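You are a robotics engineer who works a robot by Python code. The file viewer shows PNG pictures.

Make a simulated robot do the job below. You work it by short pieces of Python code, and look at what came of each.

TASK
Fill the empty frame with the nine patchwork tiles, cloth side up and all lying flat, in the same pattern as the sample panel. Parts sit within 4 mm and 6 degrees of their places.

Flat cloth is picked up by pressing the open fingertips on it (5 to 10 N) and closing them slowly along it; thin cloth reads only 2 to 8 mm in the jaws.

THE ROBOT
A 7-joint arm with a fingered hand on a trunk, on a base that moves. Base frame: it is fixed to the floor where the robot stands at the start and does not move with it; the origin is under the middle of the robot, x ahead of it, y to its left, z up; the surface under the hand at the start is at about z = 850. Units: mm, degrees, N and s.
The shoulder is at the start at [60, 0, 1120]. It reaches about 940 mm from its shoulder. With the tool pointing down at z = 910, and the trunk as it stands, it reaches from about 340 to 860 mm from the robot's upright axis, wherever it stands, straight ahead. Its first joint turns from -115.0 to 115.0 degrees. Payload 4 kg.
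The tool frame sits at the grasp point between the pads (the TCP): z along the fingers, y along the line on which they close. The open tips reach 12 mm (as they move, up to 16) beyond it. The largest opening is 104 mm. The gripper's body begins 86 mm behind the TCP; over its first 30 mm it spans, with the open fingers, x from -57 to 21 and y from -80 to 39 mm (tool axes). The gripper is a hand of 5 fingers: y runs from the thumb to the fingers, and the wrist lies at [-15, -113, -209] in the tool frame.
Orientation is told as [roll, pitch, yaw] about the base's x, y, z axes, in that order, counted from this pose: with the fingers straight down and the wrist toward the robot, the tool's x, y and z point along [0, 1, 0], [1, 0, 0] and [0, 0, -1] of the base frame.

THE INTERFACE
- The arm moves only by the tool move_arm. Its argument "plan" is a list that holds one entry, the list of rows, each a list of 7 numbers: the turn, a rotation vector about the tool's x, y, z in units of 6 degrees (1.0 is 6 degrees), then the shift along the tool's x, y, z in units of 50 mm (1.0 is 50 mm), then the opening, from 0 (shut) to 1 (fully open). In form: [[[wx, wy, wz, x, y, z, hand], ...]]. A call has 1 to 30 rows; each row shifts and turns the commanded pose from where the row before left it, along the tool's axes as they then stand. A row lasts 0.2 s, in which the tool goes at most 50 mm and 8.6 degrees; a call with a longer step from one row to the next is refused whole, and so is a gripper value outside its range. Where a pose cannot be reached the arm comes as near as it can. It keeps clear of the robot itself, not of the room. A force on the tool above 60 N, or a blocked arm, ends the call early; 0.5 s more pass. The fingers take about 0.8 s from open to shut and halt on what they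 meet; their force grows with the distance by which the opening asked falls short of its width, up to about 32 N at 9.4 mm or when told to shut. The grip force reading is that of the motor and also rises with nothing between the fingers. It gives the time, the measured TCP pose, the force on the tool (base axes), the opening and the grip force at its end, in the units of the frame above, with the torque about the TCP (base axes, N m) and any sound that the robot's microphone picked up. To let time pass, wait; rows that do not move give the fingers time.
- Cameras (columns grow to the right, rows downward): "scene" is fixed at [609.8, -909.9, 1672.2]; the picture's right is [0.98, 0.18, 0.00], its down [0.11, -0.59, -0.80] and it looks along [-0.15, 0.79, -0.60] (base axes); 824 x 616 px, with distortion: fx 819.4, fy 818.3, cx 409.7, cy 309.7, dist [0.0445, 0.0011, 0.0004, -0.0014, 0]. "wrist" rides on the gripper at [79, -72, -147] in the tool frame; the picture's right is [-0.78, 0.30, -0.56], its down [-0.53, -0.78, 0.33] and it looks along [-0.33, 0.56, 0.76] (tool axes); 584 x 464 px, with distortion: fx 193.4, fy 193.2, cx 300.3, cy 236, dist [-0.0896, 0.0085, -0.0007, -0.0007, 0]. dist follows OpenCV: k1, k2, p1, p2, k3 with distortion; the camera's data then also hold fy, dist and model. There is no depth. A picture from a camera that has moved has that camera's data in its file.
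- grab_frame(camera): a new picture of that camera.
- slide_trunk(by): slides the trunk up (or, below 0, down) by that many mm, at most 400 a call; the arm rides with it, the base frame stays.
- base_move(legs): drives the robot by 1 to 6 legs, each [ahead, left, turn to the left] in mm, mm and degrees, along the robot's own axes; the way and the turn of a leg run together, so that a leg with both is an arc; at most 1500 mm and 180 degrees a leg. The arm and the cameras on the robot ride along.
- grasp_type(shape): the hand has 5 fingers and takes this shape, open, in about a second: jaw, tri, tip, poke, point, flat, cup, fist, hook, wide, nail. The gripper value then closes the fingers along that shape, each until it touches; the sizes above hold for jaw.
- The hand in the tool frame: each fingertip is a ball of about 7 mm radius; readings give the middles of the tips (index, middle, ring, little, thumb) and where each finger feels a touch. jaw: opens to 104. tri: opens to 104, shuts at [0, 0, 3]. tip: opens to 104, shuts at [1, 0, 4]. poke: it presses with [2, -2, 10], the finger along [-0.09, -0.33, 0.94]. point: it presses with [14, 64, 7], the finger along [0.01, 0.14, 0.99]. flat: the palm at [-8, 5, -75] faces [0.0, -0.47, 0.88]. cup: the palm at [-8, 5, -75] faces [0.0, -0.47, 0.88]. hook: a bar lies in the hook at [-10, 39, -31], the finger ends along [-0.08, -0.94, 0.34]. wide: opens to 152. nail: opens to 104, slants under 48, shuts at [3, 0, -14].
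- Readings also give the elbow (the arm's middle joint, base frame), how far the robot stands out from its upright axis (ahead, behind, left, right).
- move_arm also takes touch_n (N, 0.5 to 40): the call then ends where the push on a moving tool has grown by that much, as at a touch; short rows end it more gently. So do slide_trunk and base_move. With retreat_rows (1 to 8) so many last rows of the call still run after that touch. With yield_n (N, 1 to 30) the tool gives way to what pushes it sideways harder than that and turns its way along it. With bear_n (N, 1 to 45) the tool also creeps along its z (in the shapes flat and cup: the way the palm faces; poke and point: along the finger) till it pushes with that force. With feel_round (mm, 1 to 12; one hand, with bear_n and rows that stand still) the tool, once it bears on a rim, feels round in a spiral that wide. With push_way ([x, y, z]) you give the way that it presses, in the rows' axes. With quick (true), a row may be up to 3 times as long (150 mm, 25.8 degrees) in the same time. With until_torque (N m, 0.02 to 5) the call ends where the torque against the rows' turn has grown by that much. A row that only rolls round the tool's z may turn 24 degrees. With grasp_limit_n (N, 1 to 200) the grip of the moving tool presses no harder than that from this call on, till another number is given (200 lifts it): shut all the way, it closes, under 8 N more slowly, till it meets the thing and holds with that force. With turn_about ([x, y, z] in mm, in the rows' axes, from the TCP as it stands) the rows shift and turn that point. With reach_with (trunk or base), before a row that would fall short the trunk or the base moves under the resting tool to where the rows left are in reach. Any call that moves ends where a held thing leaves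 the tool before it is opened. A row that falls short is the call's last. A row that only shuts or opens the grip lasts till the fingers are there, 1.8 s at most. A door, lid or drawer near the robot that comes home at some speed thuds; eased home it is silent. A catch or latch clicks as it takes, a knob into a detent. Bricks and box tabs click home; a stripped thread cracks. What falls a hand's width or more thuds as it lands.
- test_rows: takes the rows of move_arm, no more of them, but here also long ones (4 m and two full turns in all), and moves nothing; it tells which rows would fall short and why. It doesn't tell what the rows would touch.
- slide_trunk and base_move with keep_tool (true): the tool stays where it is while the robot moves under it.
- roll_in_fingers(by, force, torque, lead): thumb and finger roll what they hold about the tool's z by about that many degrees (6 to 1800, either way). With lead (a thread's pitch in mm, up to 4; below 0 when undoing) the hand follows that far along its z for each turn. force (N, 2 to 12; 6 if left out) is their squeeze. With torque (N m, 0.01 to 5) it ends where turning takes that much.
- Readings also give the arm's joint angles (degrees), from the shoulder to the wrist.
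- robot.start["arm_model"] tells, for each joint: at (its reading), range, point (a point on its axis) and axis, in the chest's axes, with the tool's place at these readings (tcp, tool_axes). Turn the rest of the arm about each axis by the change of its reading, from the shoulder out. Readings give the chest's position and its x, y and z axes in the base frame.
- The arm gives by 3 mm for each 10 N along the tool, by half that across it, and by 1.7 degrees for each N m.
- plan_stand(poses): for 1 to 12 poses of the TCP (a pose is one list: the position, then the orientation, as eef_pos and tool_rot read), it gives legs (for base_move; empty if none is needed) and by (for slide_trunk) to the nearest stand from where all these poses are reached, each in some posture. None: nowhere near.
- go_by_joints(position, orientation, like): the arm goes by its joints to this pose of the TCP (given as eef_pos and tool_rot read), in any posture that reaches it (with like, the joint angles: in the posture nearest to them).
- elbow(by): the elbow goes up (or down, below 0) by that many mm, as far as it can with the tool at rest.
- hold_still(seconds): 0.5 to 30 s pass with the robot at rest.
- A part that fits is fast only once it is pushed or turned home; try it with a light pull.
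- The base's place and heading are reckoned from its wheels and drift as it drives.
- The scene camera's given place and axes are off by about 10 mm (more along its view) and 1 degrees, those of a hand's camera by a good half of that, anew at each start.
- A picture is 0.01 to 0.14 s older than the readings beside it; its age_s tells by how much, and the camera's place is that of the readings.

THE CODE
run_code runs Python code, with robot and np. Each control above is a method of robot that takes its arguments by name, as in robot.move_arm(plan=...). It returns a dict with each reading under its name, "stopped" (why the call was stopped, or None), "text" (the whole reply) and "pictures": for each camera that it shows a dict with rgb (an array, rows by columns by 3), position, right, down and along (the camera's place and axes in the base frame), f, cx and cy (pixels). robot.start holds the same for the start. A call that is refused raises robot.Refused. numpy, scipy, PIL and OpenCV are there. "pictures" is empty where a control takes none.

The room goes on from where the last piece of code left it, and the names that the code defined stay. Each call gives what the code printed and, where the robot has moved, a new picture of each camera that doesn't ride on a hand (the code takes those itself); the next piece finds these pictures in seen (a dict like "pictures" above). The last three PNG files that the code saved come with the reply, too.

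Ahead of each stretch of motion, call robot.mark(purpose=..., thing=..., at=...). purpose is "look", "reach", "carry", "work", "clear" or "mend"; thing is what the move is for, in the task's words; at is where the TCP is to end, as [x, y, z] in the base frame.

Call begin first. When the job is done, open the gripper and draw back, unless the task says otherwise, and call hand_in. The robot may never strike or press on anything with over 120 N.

Request:
begin()

```text
The code runs in /workdir/runs/start0.
time_s: 0.0
eef_pos: [479.9, 8.3, 1133.3]
tool_rot: [-0.1, -0.1, 0.0]
wrist_force: [0.2, 0.4, 0.6]
moment: [0.06, -0.03, 0.05]
finger_gap: 103.6
grip_force: 0.0
shape: jaw
fingertips: [[5.8, 58.8, 2.5], [-10.9, 59.4, 3.7], [-27.6, 58.9, -0.1], [-43.6, 57.4, -19.1], [-0.4, -58.7, 1.0]]
joint angles: [4.0, -3.3, 2.4, 114.7, 2.0, 31.6, -2.9]
elbow: [39.2, 1.8, 1466.6]
trunk travel left (down, up): [-700.0, 290.0]
robot x, y, heading: [-1.4, 1.2, -0.1]
stands out: [556.0, 276.0, 276.0, 276.0]
chest position: [0.7, 1.4, 1120.0]
chest axes: [[1.0, 0.0, -0.0007], [0.0, 1.0, -0.0006], [0.0007, 0.0006, 1.0]]
at 0 s; pictures: scene
```

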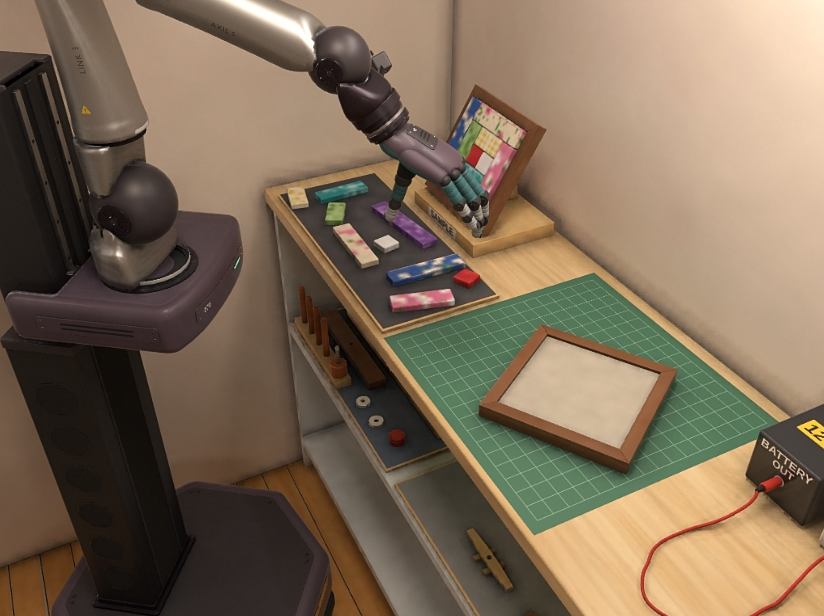

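```python
import cv2, json
from PIL import Image
print(robot.start.keys())
print(robot.start['arm_model'])
s=robot.grab_frame(camera='scene'); w=robot.grab_frame(camera='wrist')
print(s['text']); print(w['text'])
S0=s['pictures']['scene']; W0=w['pictures']['wrist']
print({k:v for k,v in S0.items() if k!='rgb'}); print({k:v for k,v in W0.items() if k!='rgb'})
def crop(P,x0,y0,x1,y1,k,name):
    im=P['rgb'] if isinstance(P,dict) else P
    c=cv2.resize(np.ascontiguousarray(im[y0:y1,x0:x1]),None,fx=k,fy=k,interpolation=cv2.INTER_CUBIC)
    Image.fromarray(c).save(name); return c
crop(S0,270,160,510,340,5,'a.png'); crop(S0,410,70,570,260,6,'b.png'); crop(W0,0,0,584,464,2,'c.png')
```

```text
dict_keys(['stopped', 'text', 'time_s', 'eef_pos', 'tool_rot', 'wrist_force', 'moment', 'finger_gap', 'grip_force', 'shape', 'fingertips', 'joint angles', 'elbow', 'trunk travel left (down, up)', 'robot x, y, heading', 'stands out', 'chest position', 'chest axes', 'pictures', 'arm_model'])
{'at': [3.96, -3.27, 2.39, 114.66, 1.98, 31.63, -2.86], 'range': [[-112.0, 112.0], [-18.0, 155.0], [-147.0, 147.0], [2.0, 152.0], [-164.0, 164.0], [-115.0, 115.0], [-172.0, 172.0]], 'point': [[59.3, -0.6, -99.8], [59.2, -0.7, 0.2], [53.2, -0.4, 105.0], [39.1, 0.4, 349.6], [143.4, -2.5, 308.8], [364.9, -8.7, 222.1], [407.1, -8.7, 166.2]], 'axis': [[0.0007, 0.0006, -1.0], [0.0691, 0.9976, 0.0007], [-0.0575, 0.0033, 0.9983], [0.0275, 0.9996, -0.0017], [0.931, -0.0263, -0.3642], [0.0401, 0.9987, 0.0305], [0.6023, 0.0002, -0.7983]], 'slides': [False, False, False, False, False, False, False], 'tcp': [478.5, 6.3, 13.0], 'tool_axes': [[0.0003, 1.0, 0.0005], [1.0, -0.0003, 0.0006], [0.0006, 0.0005, -1.0]]}
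taken
taken
{'position': array([ 609.8, -909.9, 1672.2]), 'right': array([0.9829, 0.184 , 0.    ]), 'down': array([ 0.1095, -0.5851, -0.8035]), 'along': array([-0.1478,  0.7898, -0.5953]), 'f': 819.4, 'cx': 409.7, 'cy': 309.7, 'fy': 818.3, 'dist': array([ 0.0445,  0.0011,  0.0004, -0.0014,  0.    ]), 'model': 'radial', 'age_s': 0.056}
{'position': array([ 407.9,   87. , 1279.3]), 'right': array([ 0.2951, -0.7769,  0.5562]), 'down': array([-0.7775, -0.5336, -0.3329]), 'along': array([ 0.5554, -0.3342, -0.7615]), 'f': 193.4, 'cx': 300.3, 'cy': 236.0, 'fy': 193.2, 'dist': array([-0.0896,  0.0085, -0.0007, -0.0007,  0.    ]), 'model': 'radial', 'age_s': 0.044}
at 0 s; pictures: a.png, b.png, c.png
```

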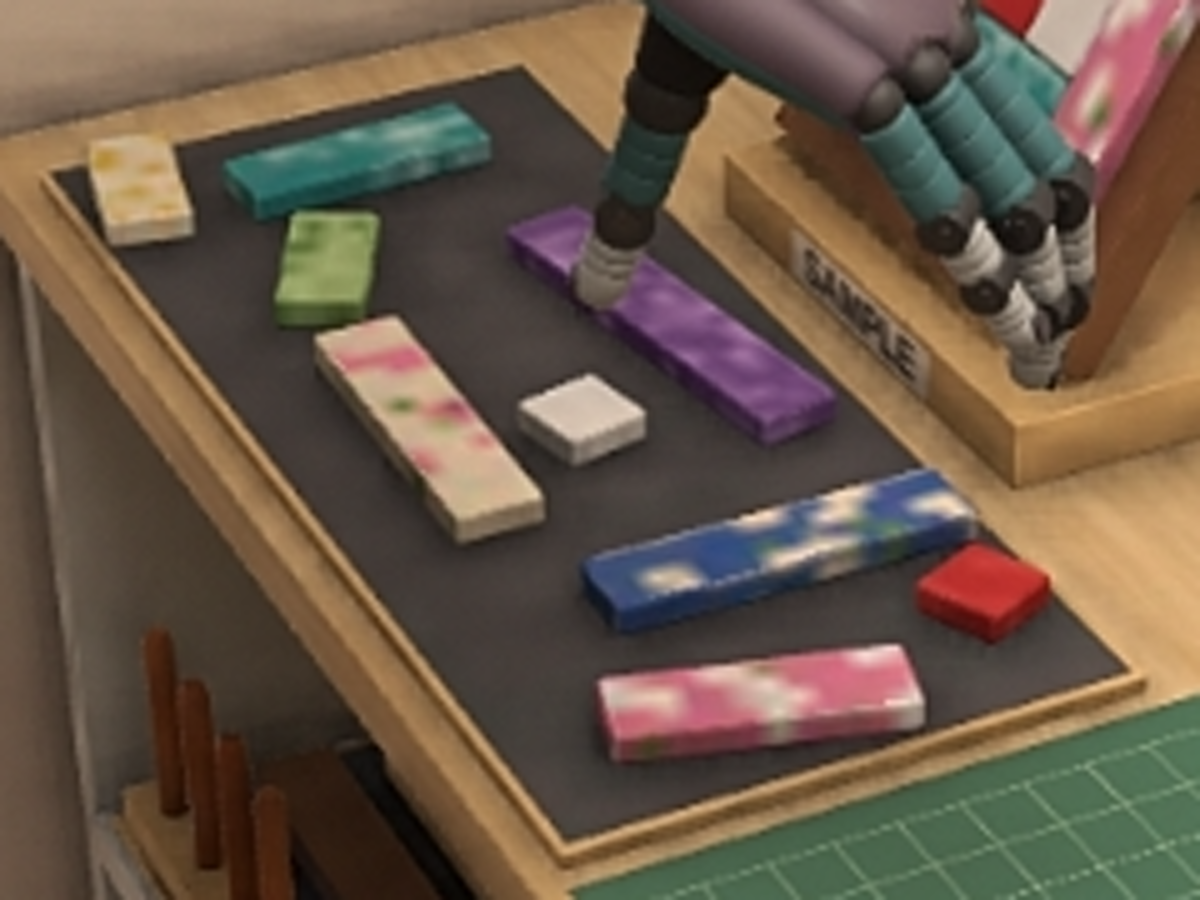

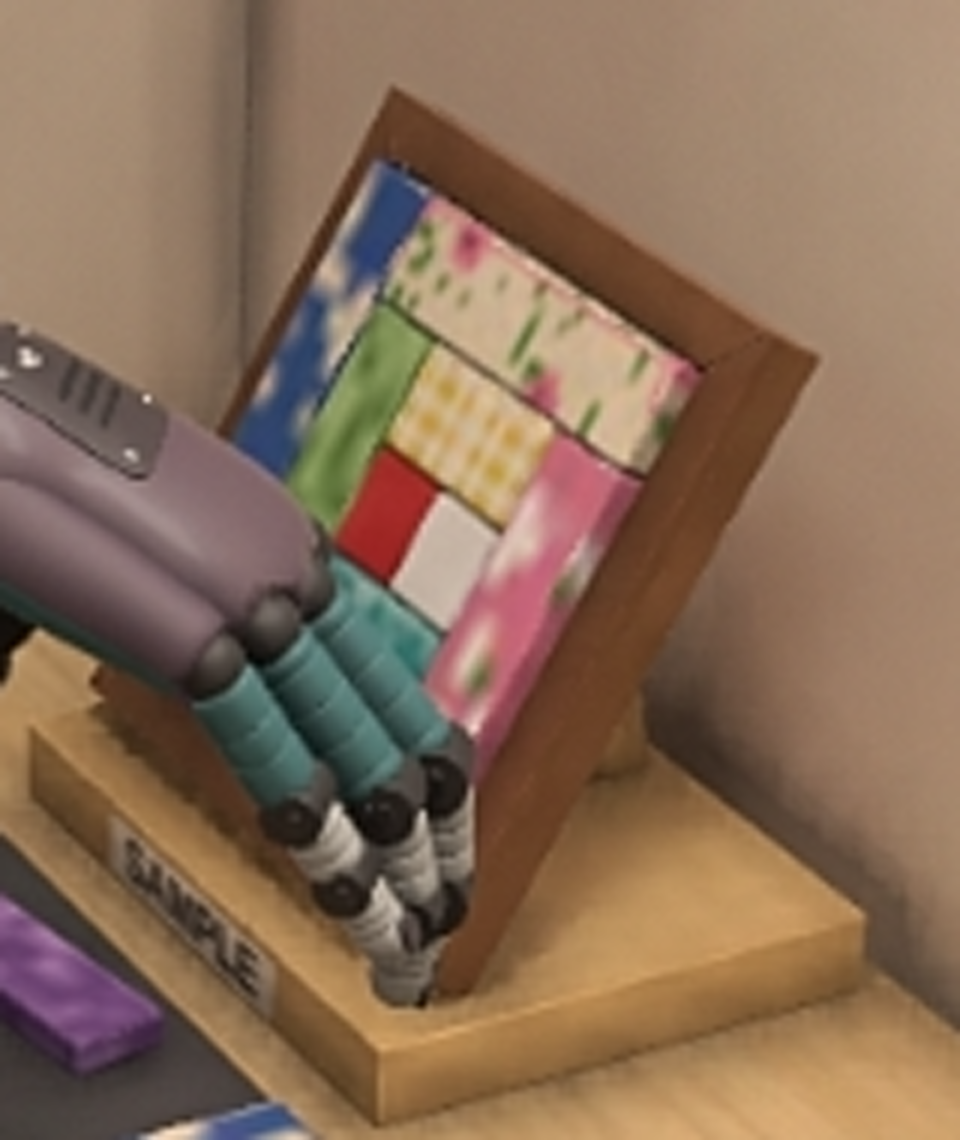

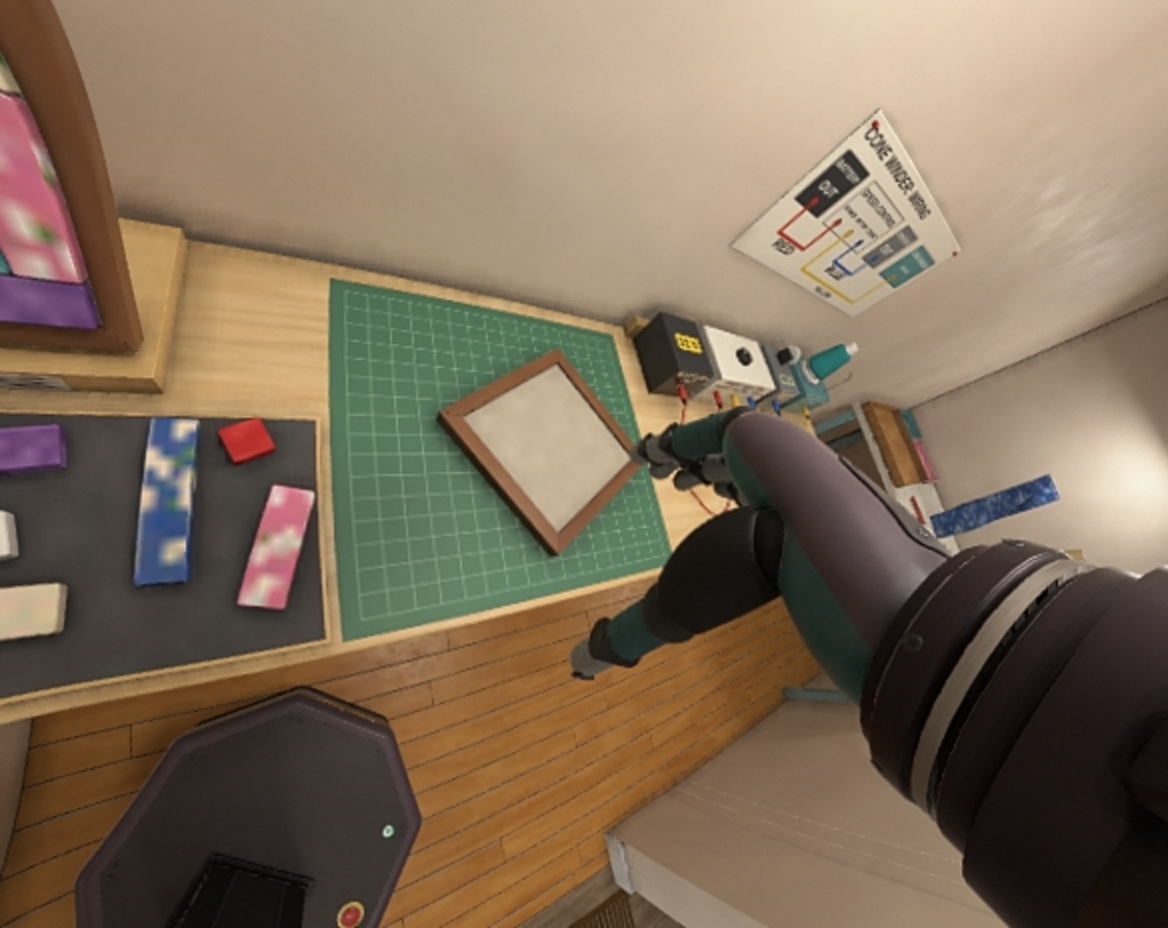

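```python
from scipy.spatial.transform import Rotation as Rot
def Kof(P): return np.array([[P['f'],0,P['cx']],[0,P['fy'],P['cy']],[0,0,1.]])
def Rof(P):
    R=np.array([P['right'],P['down'],P['along']],float).T
    u,_,vt=np.linalg.svd(R); return u@vt
def undist(P,uv):
    uv=np.atleast_2d(np.array(uv,float))
    xd=(uv[:,0]-P['cx'])/P['f']; yd=(uv[:,1]-P['cy'])/P['fy']
    k1,k2,p1,p2,k3=P['dist']; x,y=xd.copy(),yd.copy()
    for i in range(200):
        r2=x*x+y*y; rad=1+k1*r2+k2*r2*r2+k3*r2**3
        dx=2*p1*x*y+p2*(r2+2*x*x); dy=p1*(r2+2*y*y)+2*p2*x*y
        x=(xd-dx)/rad; y=(yd-dy)/rad
    return np.c_[x,y,np.ones(len(x))]
def back(P,uv,z):
    d=undist(P,uv)@Rof(P).T; c=np.array(P['position'],float)
    t=(z-c[2])/d[:,2]; return c+d*t[:,None]
def proj(P,X):
    X=np.atleast_2d(np.array(X,float)); q=(X-np.array(P['position']))@Rof(P)
    x=q[:,0]/q[:,2]; y=q[:,1]/q[:,2]; k1,k2,p1,p2,k3=P['dist']
    r2=x*x+y*y; rad=1+k1*r2+k2*r2*r2+k3*r2**3
    xd=x*rad+2*p1*x*y+p2*(r2+2*x*x); yd=y*rad+p1*(r2+2*y*y)+2*p2*x*y
    return np.c_[xd*P['f']+P['cx'],yd*P['fy']+P['cy']]
def ortho(P,x0,x1,y0,y1,z,k,name=None,grid=50):
    # picture: up = +x, left = +y
    xs=x1-(np.arange(int((x1-x0)*k))+.5)/k; ys=y1-(np.arange(int((y1-y0)*k))+.5)/k
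    Y,X=np.meshgrid(ys,xs); pts=np.c_[X.ravel(),Y.ravel(),np.full(X.size,z)]
    uv=proj(P,pts).astype(np.float32)
    q=(pts-np.array(P['position']))@Rof(P); bad=(q[:,2]<=0)|((q[:,0]**2+q[:,1]**2)>(3.0*q[:,2])**2)
    uv[bad]=-10
    im=cv2.remap(P['rgb'],uv[:,0].reshape(X.shape),uv[:,1].reshape(X.shape),cv2.INTER_CUBIC)
    raw=im.copy()
    if grid:
        for gx in range(int(np.ceil(x0/grid))*grid,int(x1)+1,grid):
            r=int((x1-gx)*k); cv2.line(im,(0,r),(12,r),(255,255,0),1); cv2.putText(im,str(gx),(14,r+4),0,.45,(255,255,0),1)
        for gy in range(int(np.ceil(y0/grid))*grid,int(y1)+1,grid):
            c=int((y1-gy)*k); cv2.line(im,(c,0),(c,12),(255,255,0),1); cv2.putText(im,str(gy),(c-14,26),0,.45,(255,255,0),1)
    if name: Image.fromarray(im).save(name)
    return raw
np.set_printoptions(precision=2,suppress=True,linewidth=150)
ortho(S0,250,800,-400,600,850,1.4,'a.png'); ortho(W0,250,800,-400,600,850,1.4,'b.png')
crop(S0,465,310,695,485,5,'c.png')
```

```text
at 0 s; pictures: a.png, b.png, c.png
```

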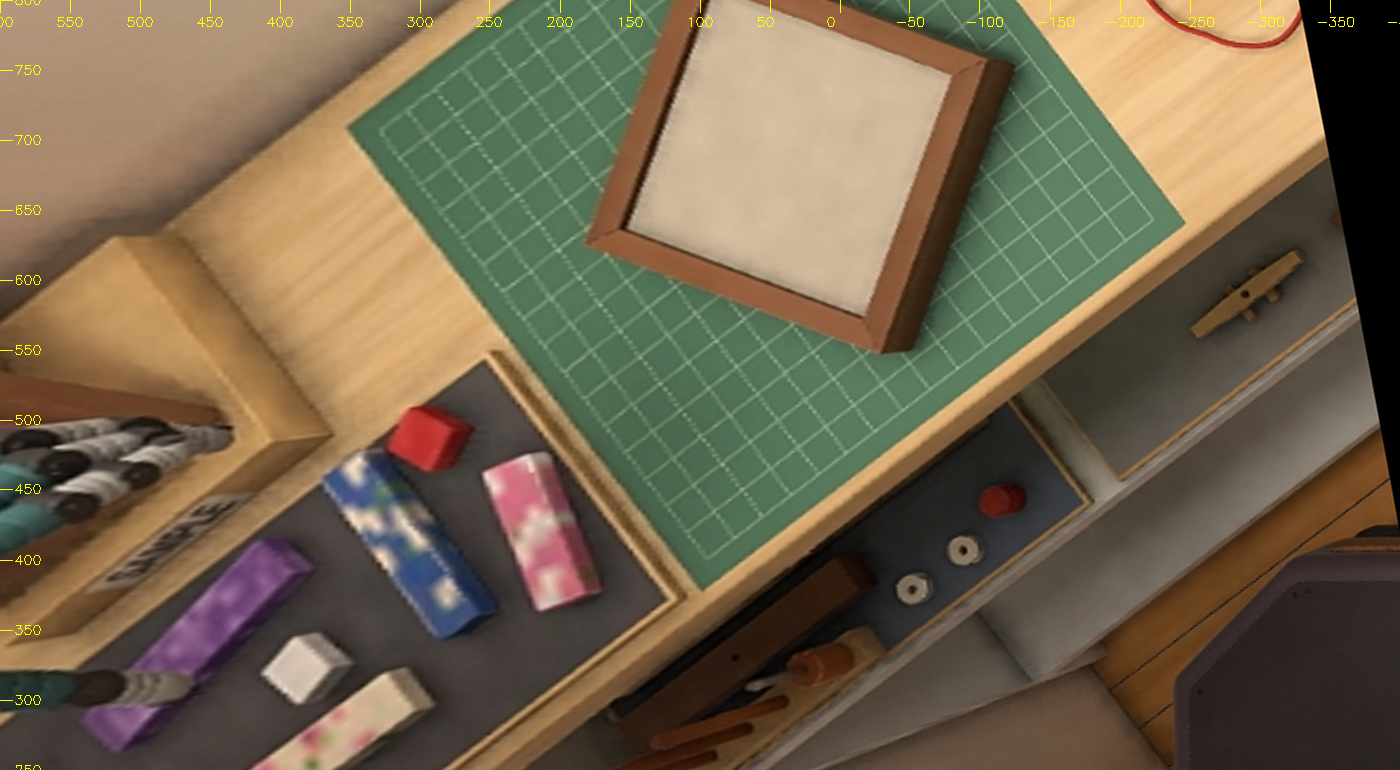

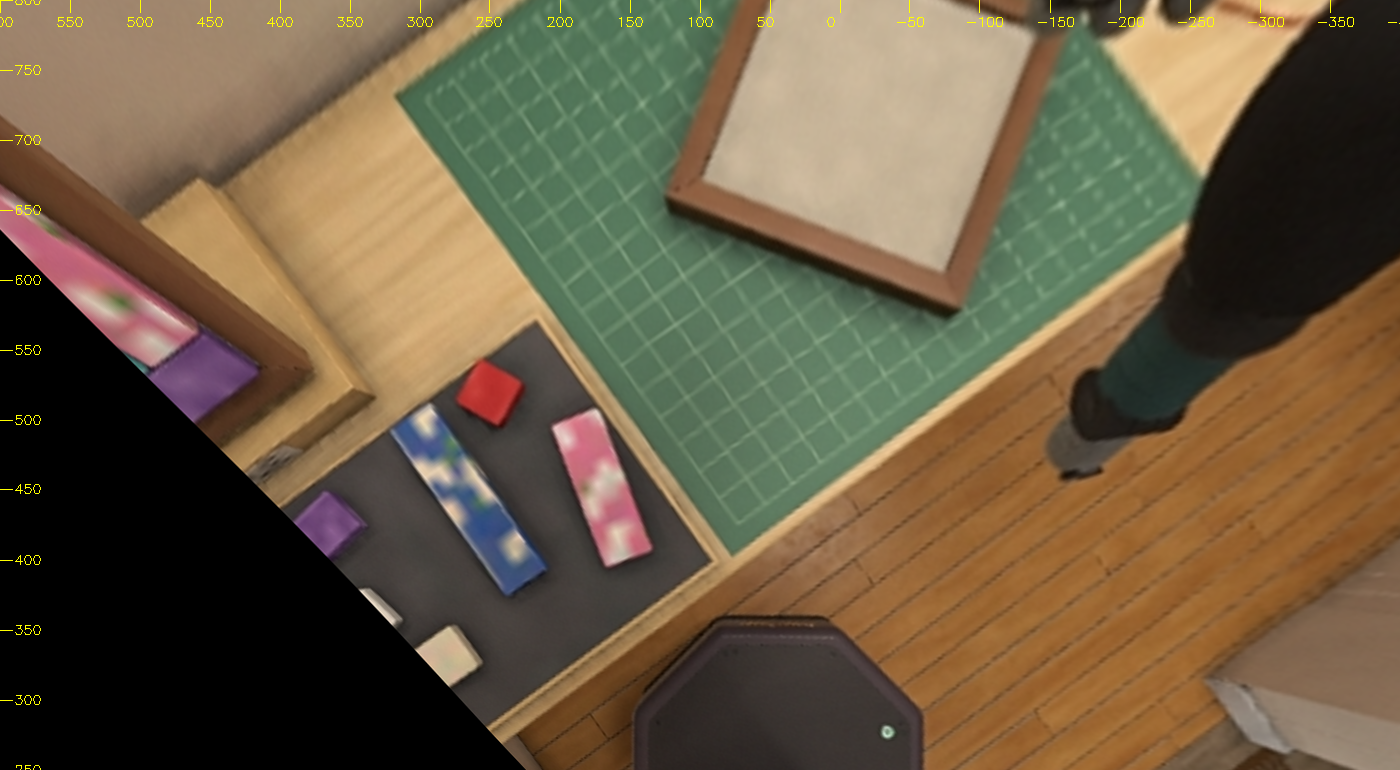

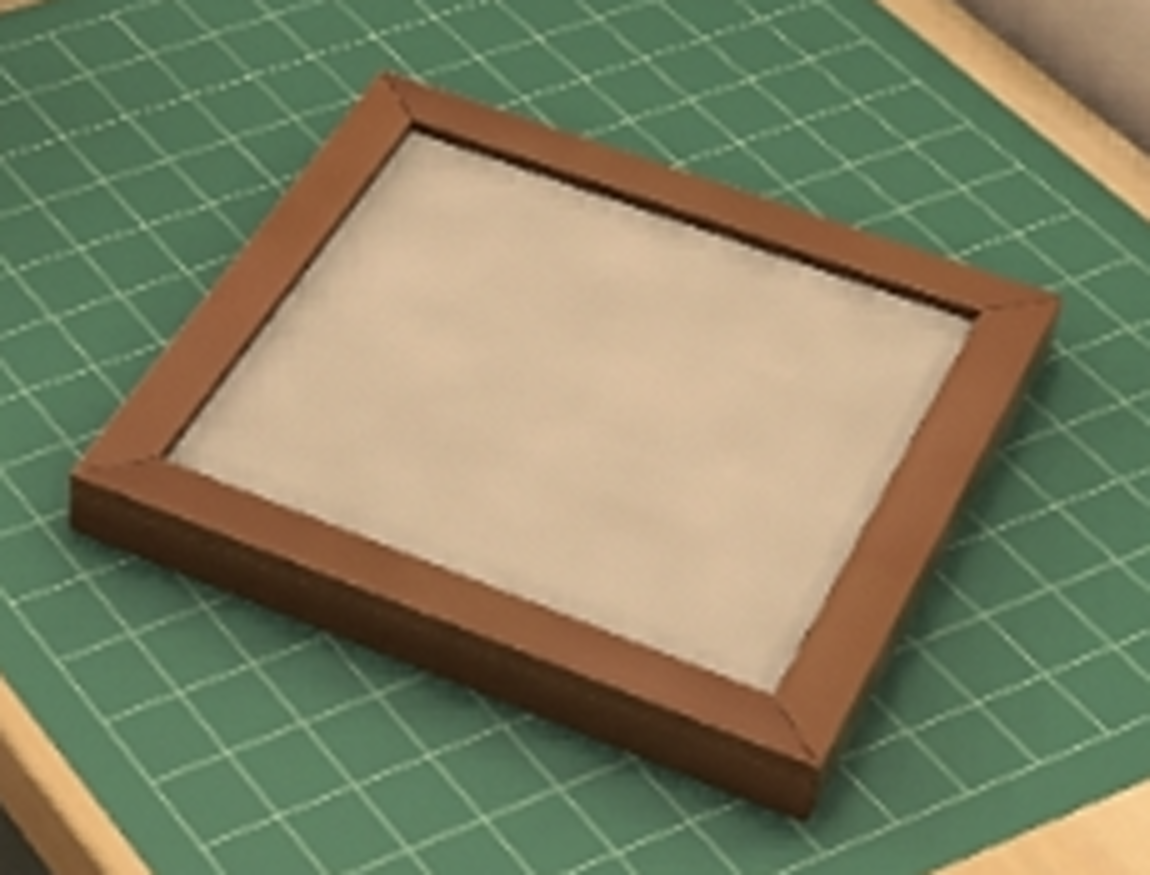

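```python
def avg(cam,n=8):
    L=[robot.grab_frame(camera=cam)['pictures'][cam] for i in range(n)]
    P=dict(L[0]); P['rgb']=np.clip(np.mean([l['rgb'].astype(np.float32) for l in L],0)+.5,0,255).astype(np.uint8)
    P['sd']=float(np.std([l['rgb'].astype(np.float32) for l in L],0).mean())
    return P
S0=avg('scene'); W0=avg('wrist'); print(S0['sd'],W0['sd'])
ortho(S0,0,900,-300,750,860,1.2,'a.png')
def cropg(P,x0,y0,x1,y1,k,name,step=10,pts=None,lines=None):
    im=P['rgb'] if isinstance(P,dict) else P
    c=cv2.resize(np.ascontiguousarray(im[y0:y1,x0:x1]),None,fx=k,fy=k,interpolation=cv2.INTER_CUBIC)
    f=lambda p:(int(round((p[0]-x0+.5)*k-.5)),int(round((p[1]-y0+.5)*k-.5)))
    if step:
        for u in range((x0//step+1)*step,x1,step):
            a=f((u,0))[0]; cv2.line(c,(a,0),(a,8),(255,255,0),1); cv2.putText(c,str(u),(a-12,20),0,.4,(255,255,0),1)
        for v in range((y0//step+1)*step,y1,step):
            a=f((0,v))[1]; cv2.line(c,(0,a),(8,a),(255,255,0),1); cv2.putText(c,str(v),(10,a+4),0,.4,(255,255,0),1)
    if pts is not None:
        for p in pts: cv2.circle(c,f(p),3,(0,255,255),1)
    if lines is not None:
        for L in lines:
            cv2.polylines(c,[np.array([f(p) for p in L],np.int32)],False,(0,255,255),1,cv2.LINE_AA)
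    if name: Image.fromarray(c).save(name)
    return c
cropg(W0,0,100,180,360,5,'b.png'); cropg(W0,155,125,385,355,5,'c.png');
```

```text
0.699765145778656 4.457142353057861
at 0 s; pictures: a.png, b.png, c.png
```

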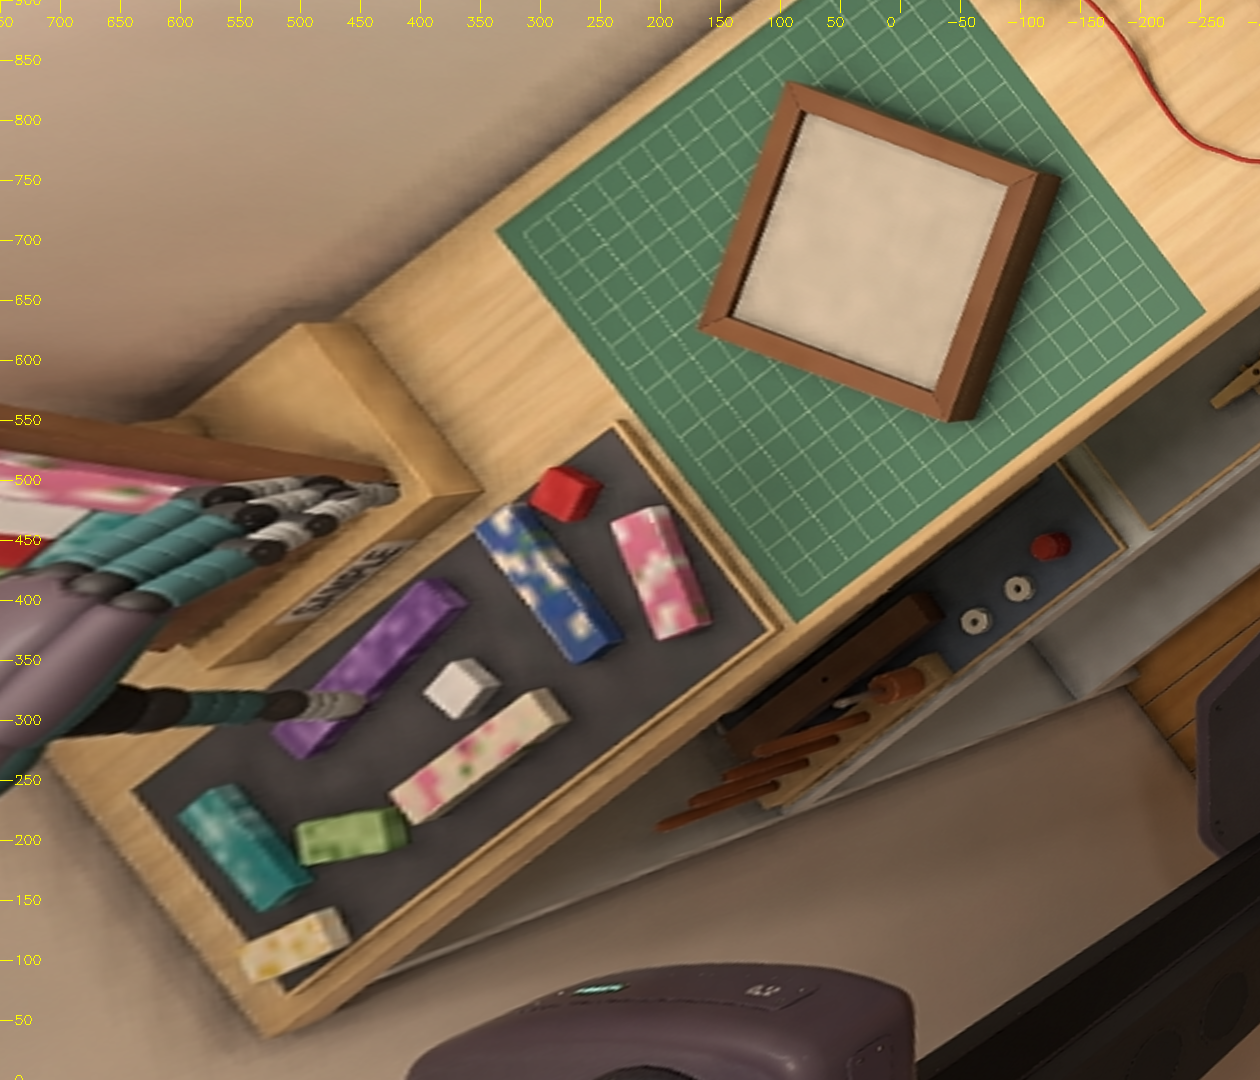

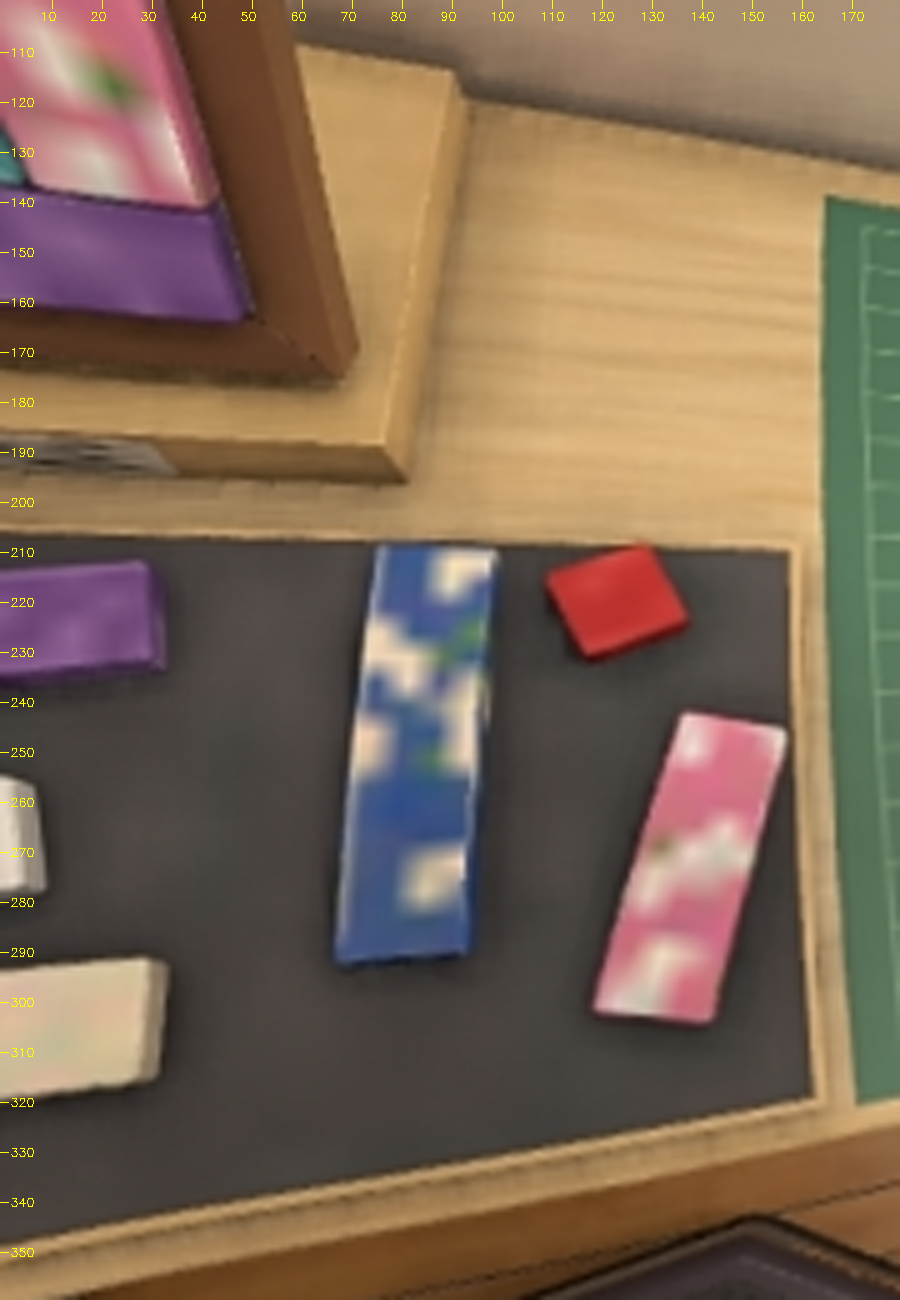

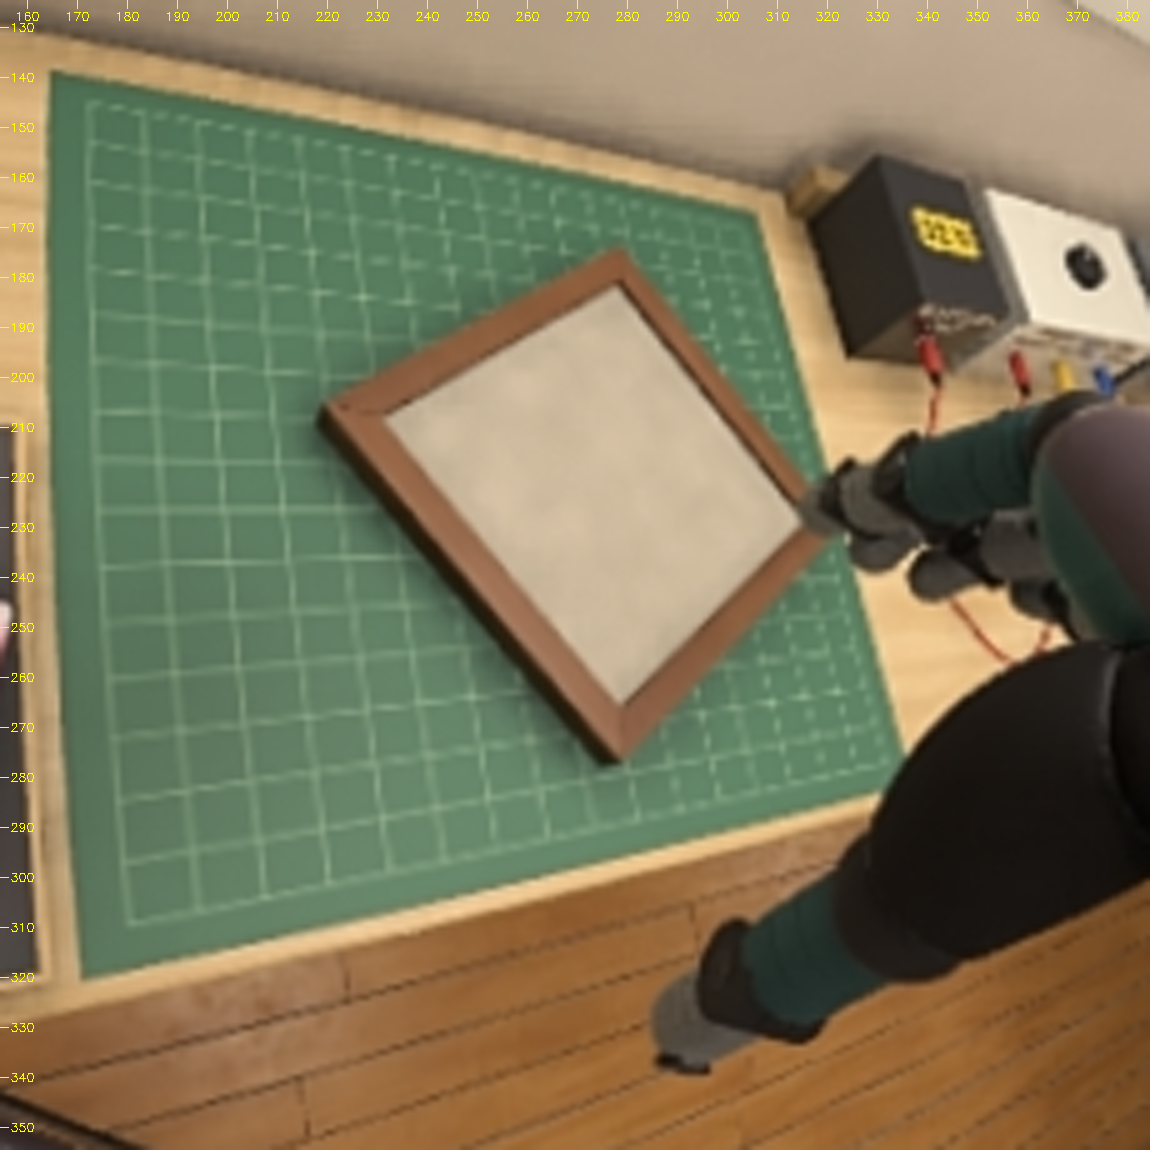

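```python
from scipy.optimize import least_squares
from scipy.ndimage import map_coordinates, gaussian_filter
R0=np.array([[0,1,0],[1,0,0],[0,0,-1.]]).T
def toolR(rpy): return Rot.from_euler('xyz',rpy,degrees=True).as_matrix()@R0
st=robot.start
def cal(P,c):
    # c: 6 offsets in the camera's own axes (mm, deg)
    R=Rof(P); Q=dict(P); Q['position']=np.array(P['position'])+R@np.array(c[:3])
    R2=R@Rot.from_rotvec(np.radians(c[3:6])).as_matrix()
    Q['right'],Q['down'],Q['along']=R2[:,0],R2[:,1],R2[:,2]; return Q
def loc(cx,cy,a,pts):
    a=np.radians(a); pts=np.atleast_2d(np.array(pts,float)); c,s=np.cos(a),np.sin(a)
    return np.c_[cx+c*pts[:,0]-s*pts[:,1],cy+s*pts[:,0]+c*pts[:,1],pts[:,2]]
tips0=np.array(st['eef_pos'])+np.array(st['fingertips'])@toolR(st['tool_rot']).T
print(tips0, proj(S0,tips0), proj(W0,tips0))
def res(p):
    S=cal(S0,p[:6]); W=cal(W0,p[6:12]); z=p[12]
    mx,my,ma,mw,mh=p[13:18]; fx,fy,fa,fo,fi,fh=p[18:24]
    M=loc(mx,my,ma,[[mw,mh,z],[-mw,mh,z],[mw,-mh,z],[-mw,-mh,z]])
    sg=np.array([[-1,1],[1,1],[1,-1],[-1,-1]])
    O=loc(fx,fy,fa,np.c_[sg*fo,[z+fh]*4]); I=loc(fx,fy,fa,np.c_[sg*fi,[z+fh]*4]); Ob=loc(fx,fy,fa,np.c_[sg*fo,[z]*4])
    r=[proj(S,M)-[[594,273],[385,338],[777,420],[533,534]],
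       proj(W,M[:3])-[[164.6,138.6],[170.8,320.4],[305.8,167.4]],
       proj(S,O)-[[541.8,323.8],[676.6,369],[628.6,463.2],[479,404.4]],
       proj(S,I)-[[547,333.6],[661,372],[619.6,448.8],[497.2,401]],
       proj(S,Ob[2:])-[[626.2,473.2],[478.6,414.8]],
       proj(W,O[[0,1,3]])-[[220,205],[279,173.8],[278.8,276.6]],
       proj(W,I[[0,1,3]])-[[231.2,207.6],[278.4,180.6],[279,265.8]]]
    r=np.concatenate([x.ravel() for x in r])/.6
    return np.r_[r,p[:6]/[7,7,12,.7,.7,.7],p[6:12]/[4,4,5,.4,.4,.4],(z-850)/15]
p0=np.r_[np.zeros(12),855,680,40,36,200,210,690,20,-19,108,90,15]
o=least_squares(res,p0); print(o.x); print(o.fun); print(np.sqrt(np.diag(np.linalg.inv(o.jac.T@o.jac))))
pc=o.x
cropg(S0,375,185,505,250,9,'a.png',pts=proj(cal(S0,pc[:6]),tips0)); cropg(W0,270,190,390,350,7,'b.png',pts=proj(cal(W0,pc[6:12]),tips0));
```

```text
[[ 538.7    14.1  1130.89]
 [ 539.31   -2.61 1129.72]
 [ 538.8   -19.3  1133.55]
 [ 537.27  -35.27 1152.58]
 [ 421.2     7.9  1132.2 ]] [[486.92 222.25]
 [485.91 229.62]
 [484.21 233.68]
 [482.36 226.94]
 [397.07 215.36]] [[311.98 223.69]
 [322.74 231.94]
 [335.6  239.04]
 [357.74 242.26]
 [279.08 340.  ]]
[  5.16  -0.73  -1.92  -0.46   0.56   1.25  -0.7    1.7   -0.37   0.18  -0.17   0.09 856.43 688.4   28.28  36.3  202.28 209.33 704.33 -12.49 -21.51
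 106.39  88.32  21.27]
[-2.76 -2.68 -0.8   1.24  2.8   3.64 -0.43 -4.85  1.36 -0.38  1.58  0.75 -0.57 -0.25 -0.48 -0.18  0.04 -0.59 -0.74 -0.36  1.55  0.63  1.   -0.17
 -0.75 -0.71 -0.53 -0.1   0.19  0.93 -0.72  1.72  1.23  1.6  -1.41 -0.99  0.01 -0.16 -0.4   0.62 -1.13 -0.61  0.9   0.16 -0.73  0.72  0.74 -0.1
 -0.16 -0.66  0.8   1.78 -0.18  0.43 -0.07  0.46 -0.43  0.23  0.43]
[ 5.48  4.91 11.09  0.15  0.26  0.23  3.89  3.72  4.34  0.29  0.3   0.3   6.06  5.18  4.69  0.31  2.34  2.3   5.16  4.53  0.32  1.19  1.01  0.8 ]
at 0 s; pictures: a.png, b.png
```

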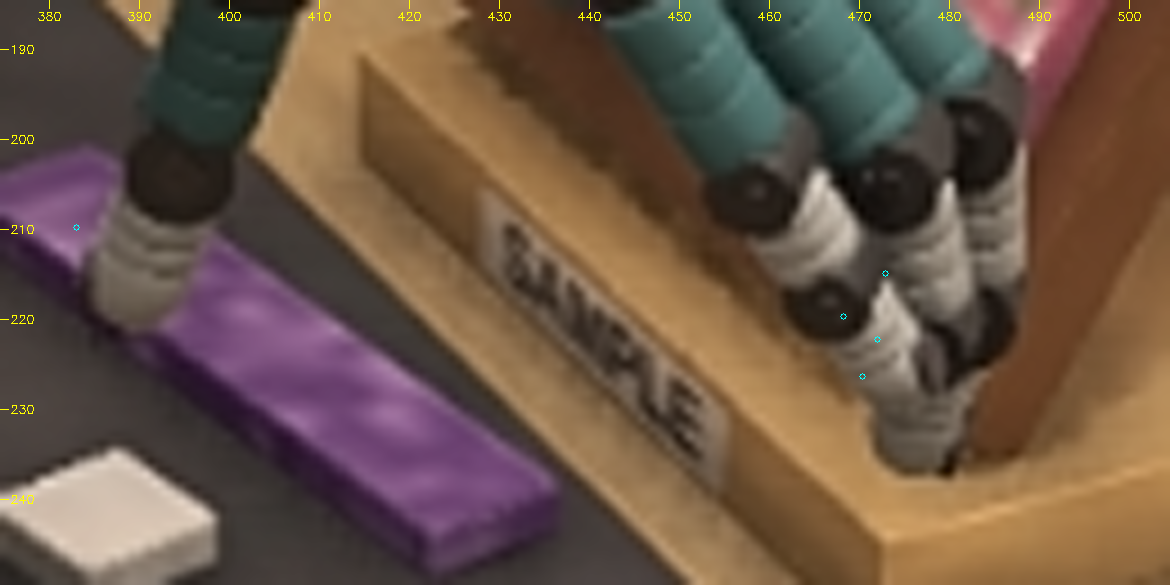

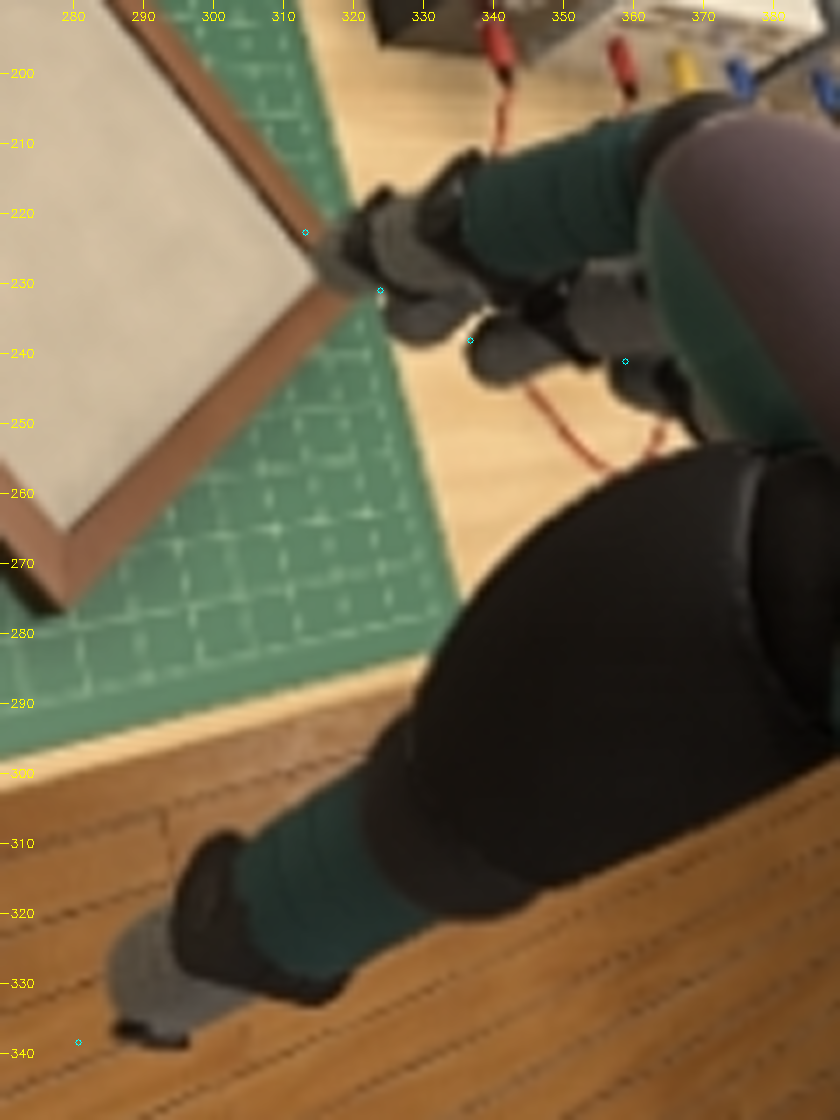

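```python
cropg(S0,365,255,625,400,5,'c.png')
def res2(p):
    S=cal(S0,p[:6]); W=cal(W0,p[6:12])
    r1=(proj(W,tips0[[0,1,2,4]])-[[319,226.5],[329,234],[341,239.5],[292.3,329]]).ravel()/.8
    r2=(proj(S,tips0[[2,4]])-[[476.5,232],[389.7,216]]).ravel()/.8
    r=res(p); r[:14]*=.4
    return np.r_[r,r1,r2]
o=least_squares(res2,pc); print(o.x); print(o.fun); print(np.sqrt(np.diag(np.linalg.inv(o.jac.T@o.jac))))
pc=o.x
ortho(cal(S0,pc[:6]),350,1000,-300,350,pc[12],1.8,'a.png'); ortho(cal(W0,pc[6:12]),350,1000,-300,350,pc[12],1.8,'b.png');
```

```text
[  1.64  -1.03  -5.76  -0.1    0.35   0.78  -8.63  -1.05 -18.96   0.    -0.29  -0.15 858.76 681.1   40.49  36.69 204.75 212.66 697.86  -0.83 -21.06
 107.85  89.53  20.42]
[-1.37 -0.95 -0.87 -0.32  1.57  1.72 -0.26 -2.52  0.54  0.08  1.38  0.12 -0.13 -0.29 -0.81  0.11  0.46  0.05 -0.24 -0.49  0.9   0.    0.71  0.07
 -0.4  -0.17 -0.14 -0.23 -0.32  0.41 -0.12  0.82  0.53  0.2  -0.7  -0.2  -0.1  -0.13  0.01  0.2  -0.53  0.04  0.83  0.22 -0.38  0.43  0.23 -0.15
 -0.48 -0.14  0.51  1.11 -2.16 -0.26 -3.79  0.01 -0.73 -0.39  0.58  0.39 -1.07 -0.01 -0.99 -0.32  0.33 -0.35  0.97 -0.16  0.78 -0.2  -0.67]
[4.78 3.48 7.96 0.19 0.25 0.21 1.24 1.2  1.44 0.25 0.31 0.25 2.66 2.22 2.32 0.33 1.96 1.8  1.96 1.72 0.29 0.83 0.71 0.91]
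at 0 s; pictures: c.png, a.png, b.png
```

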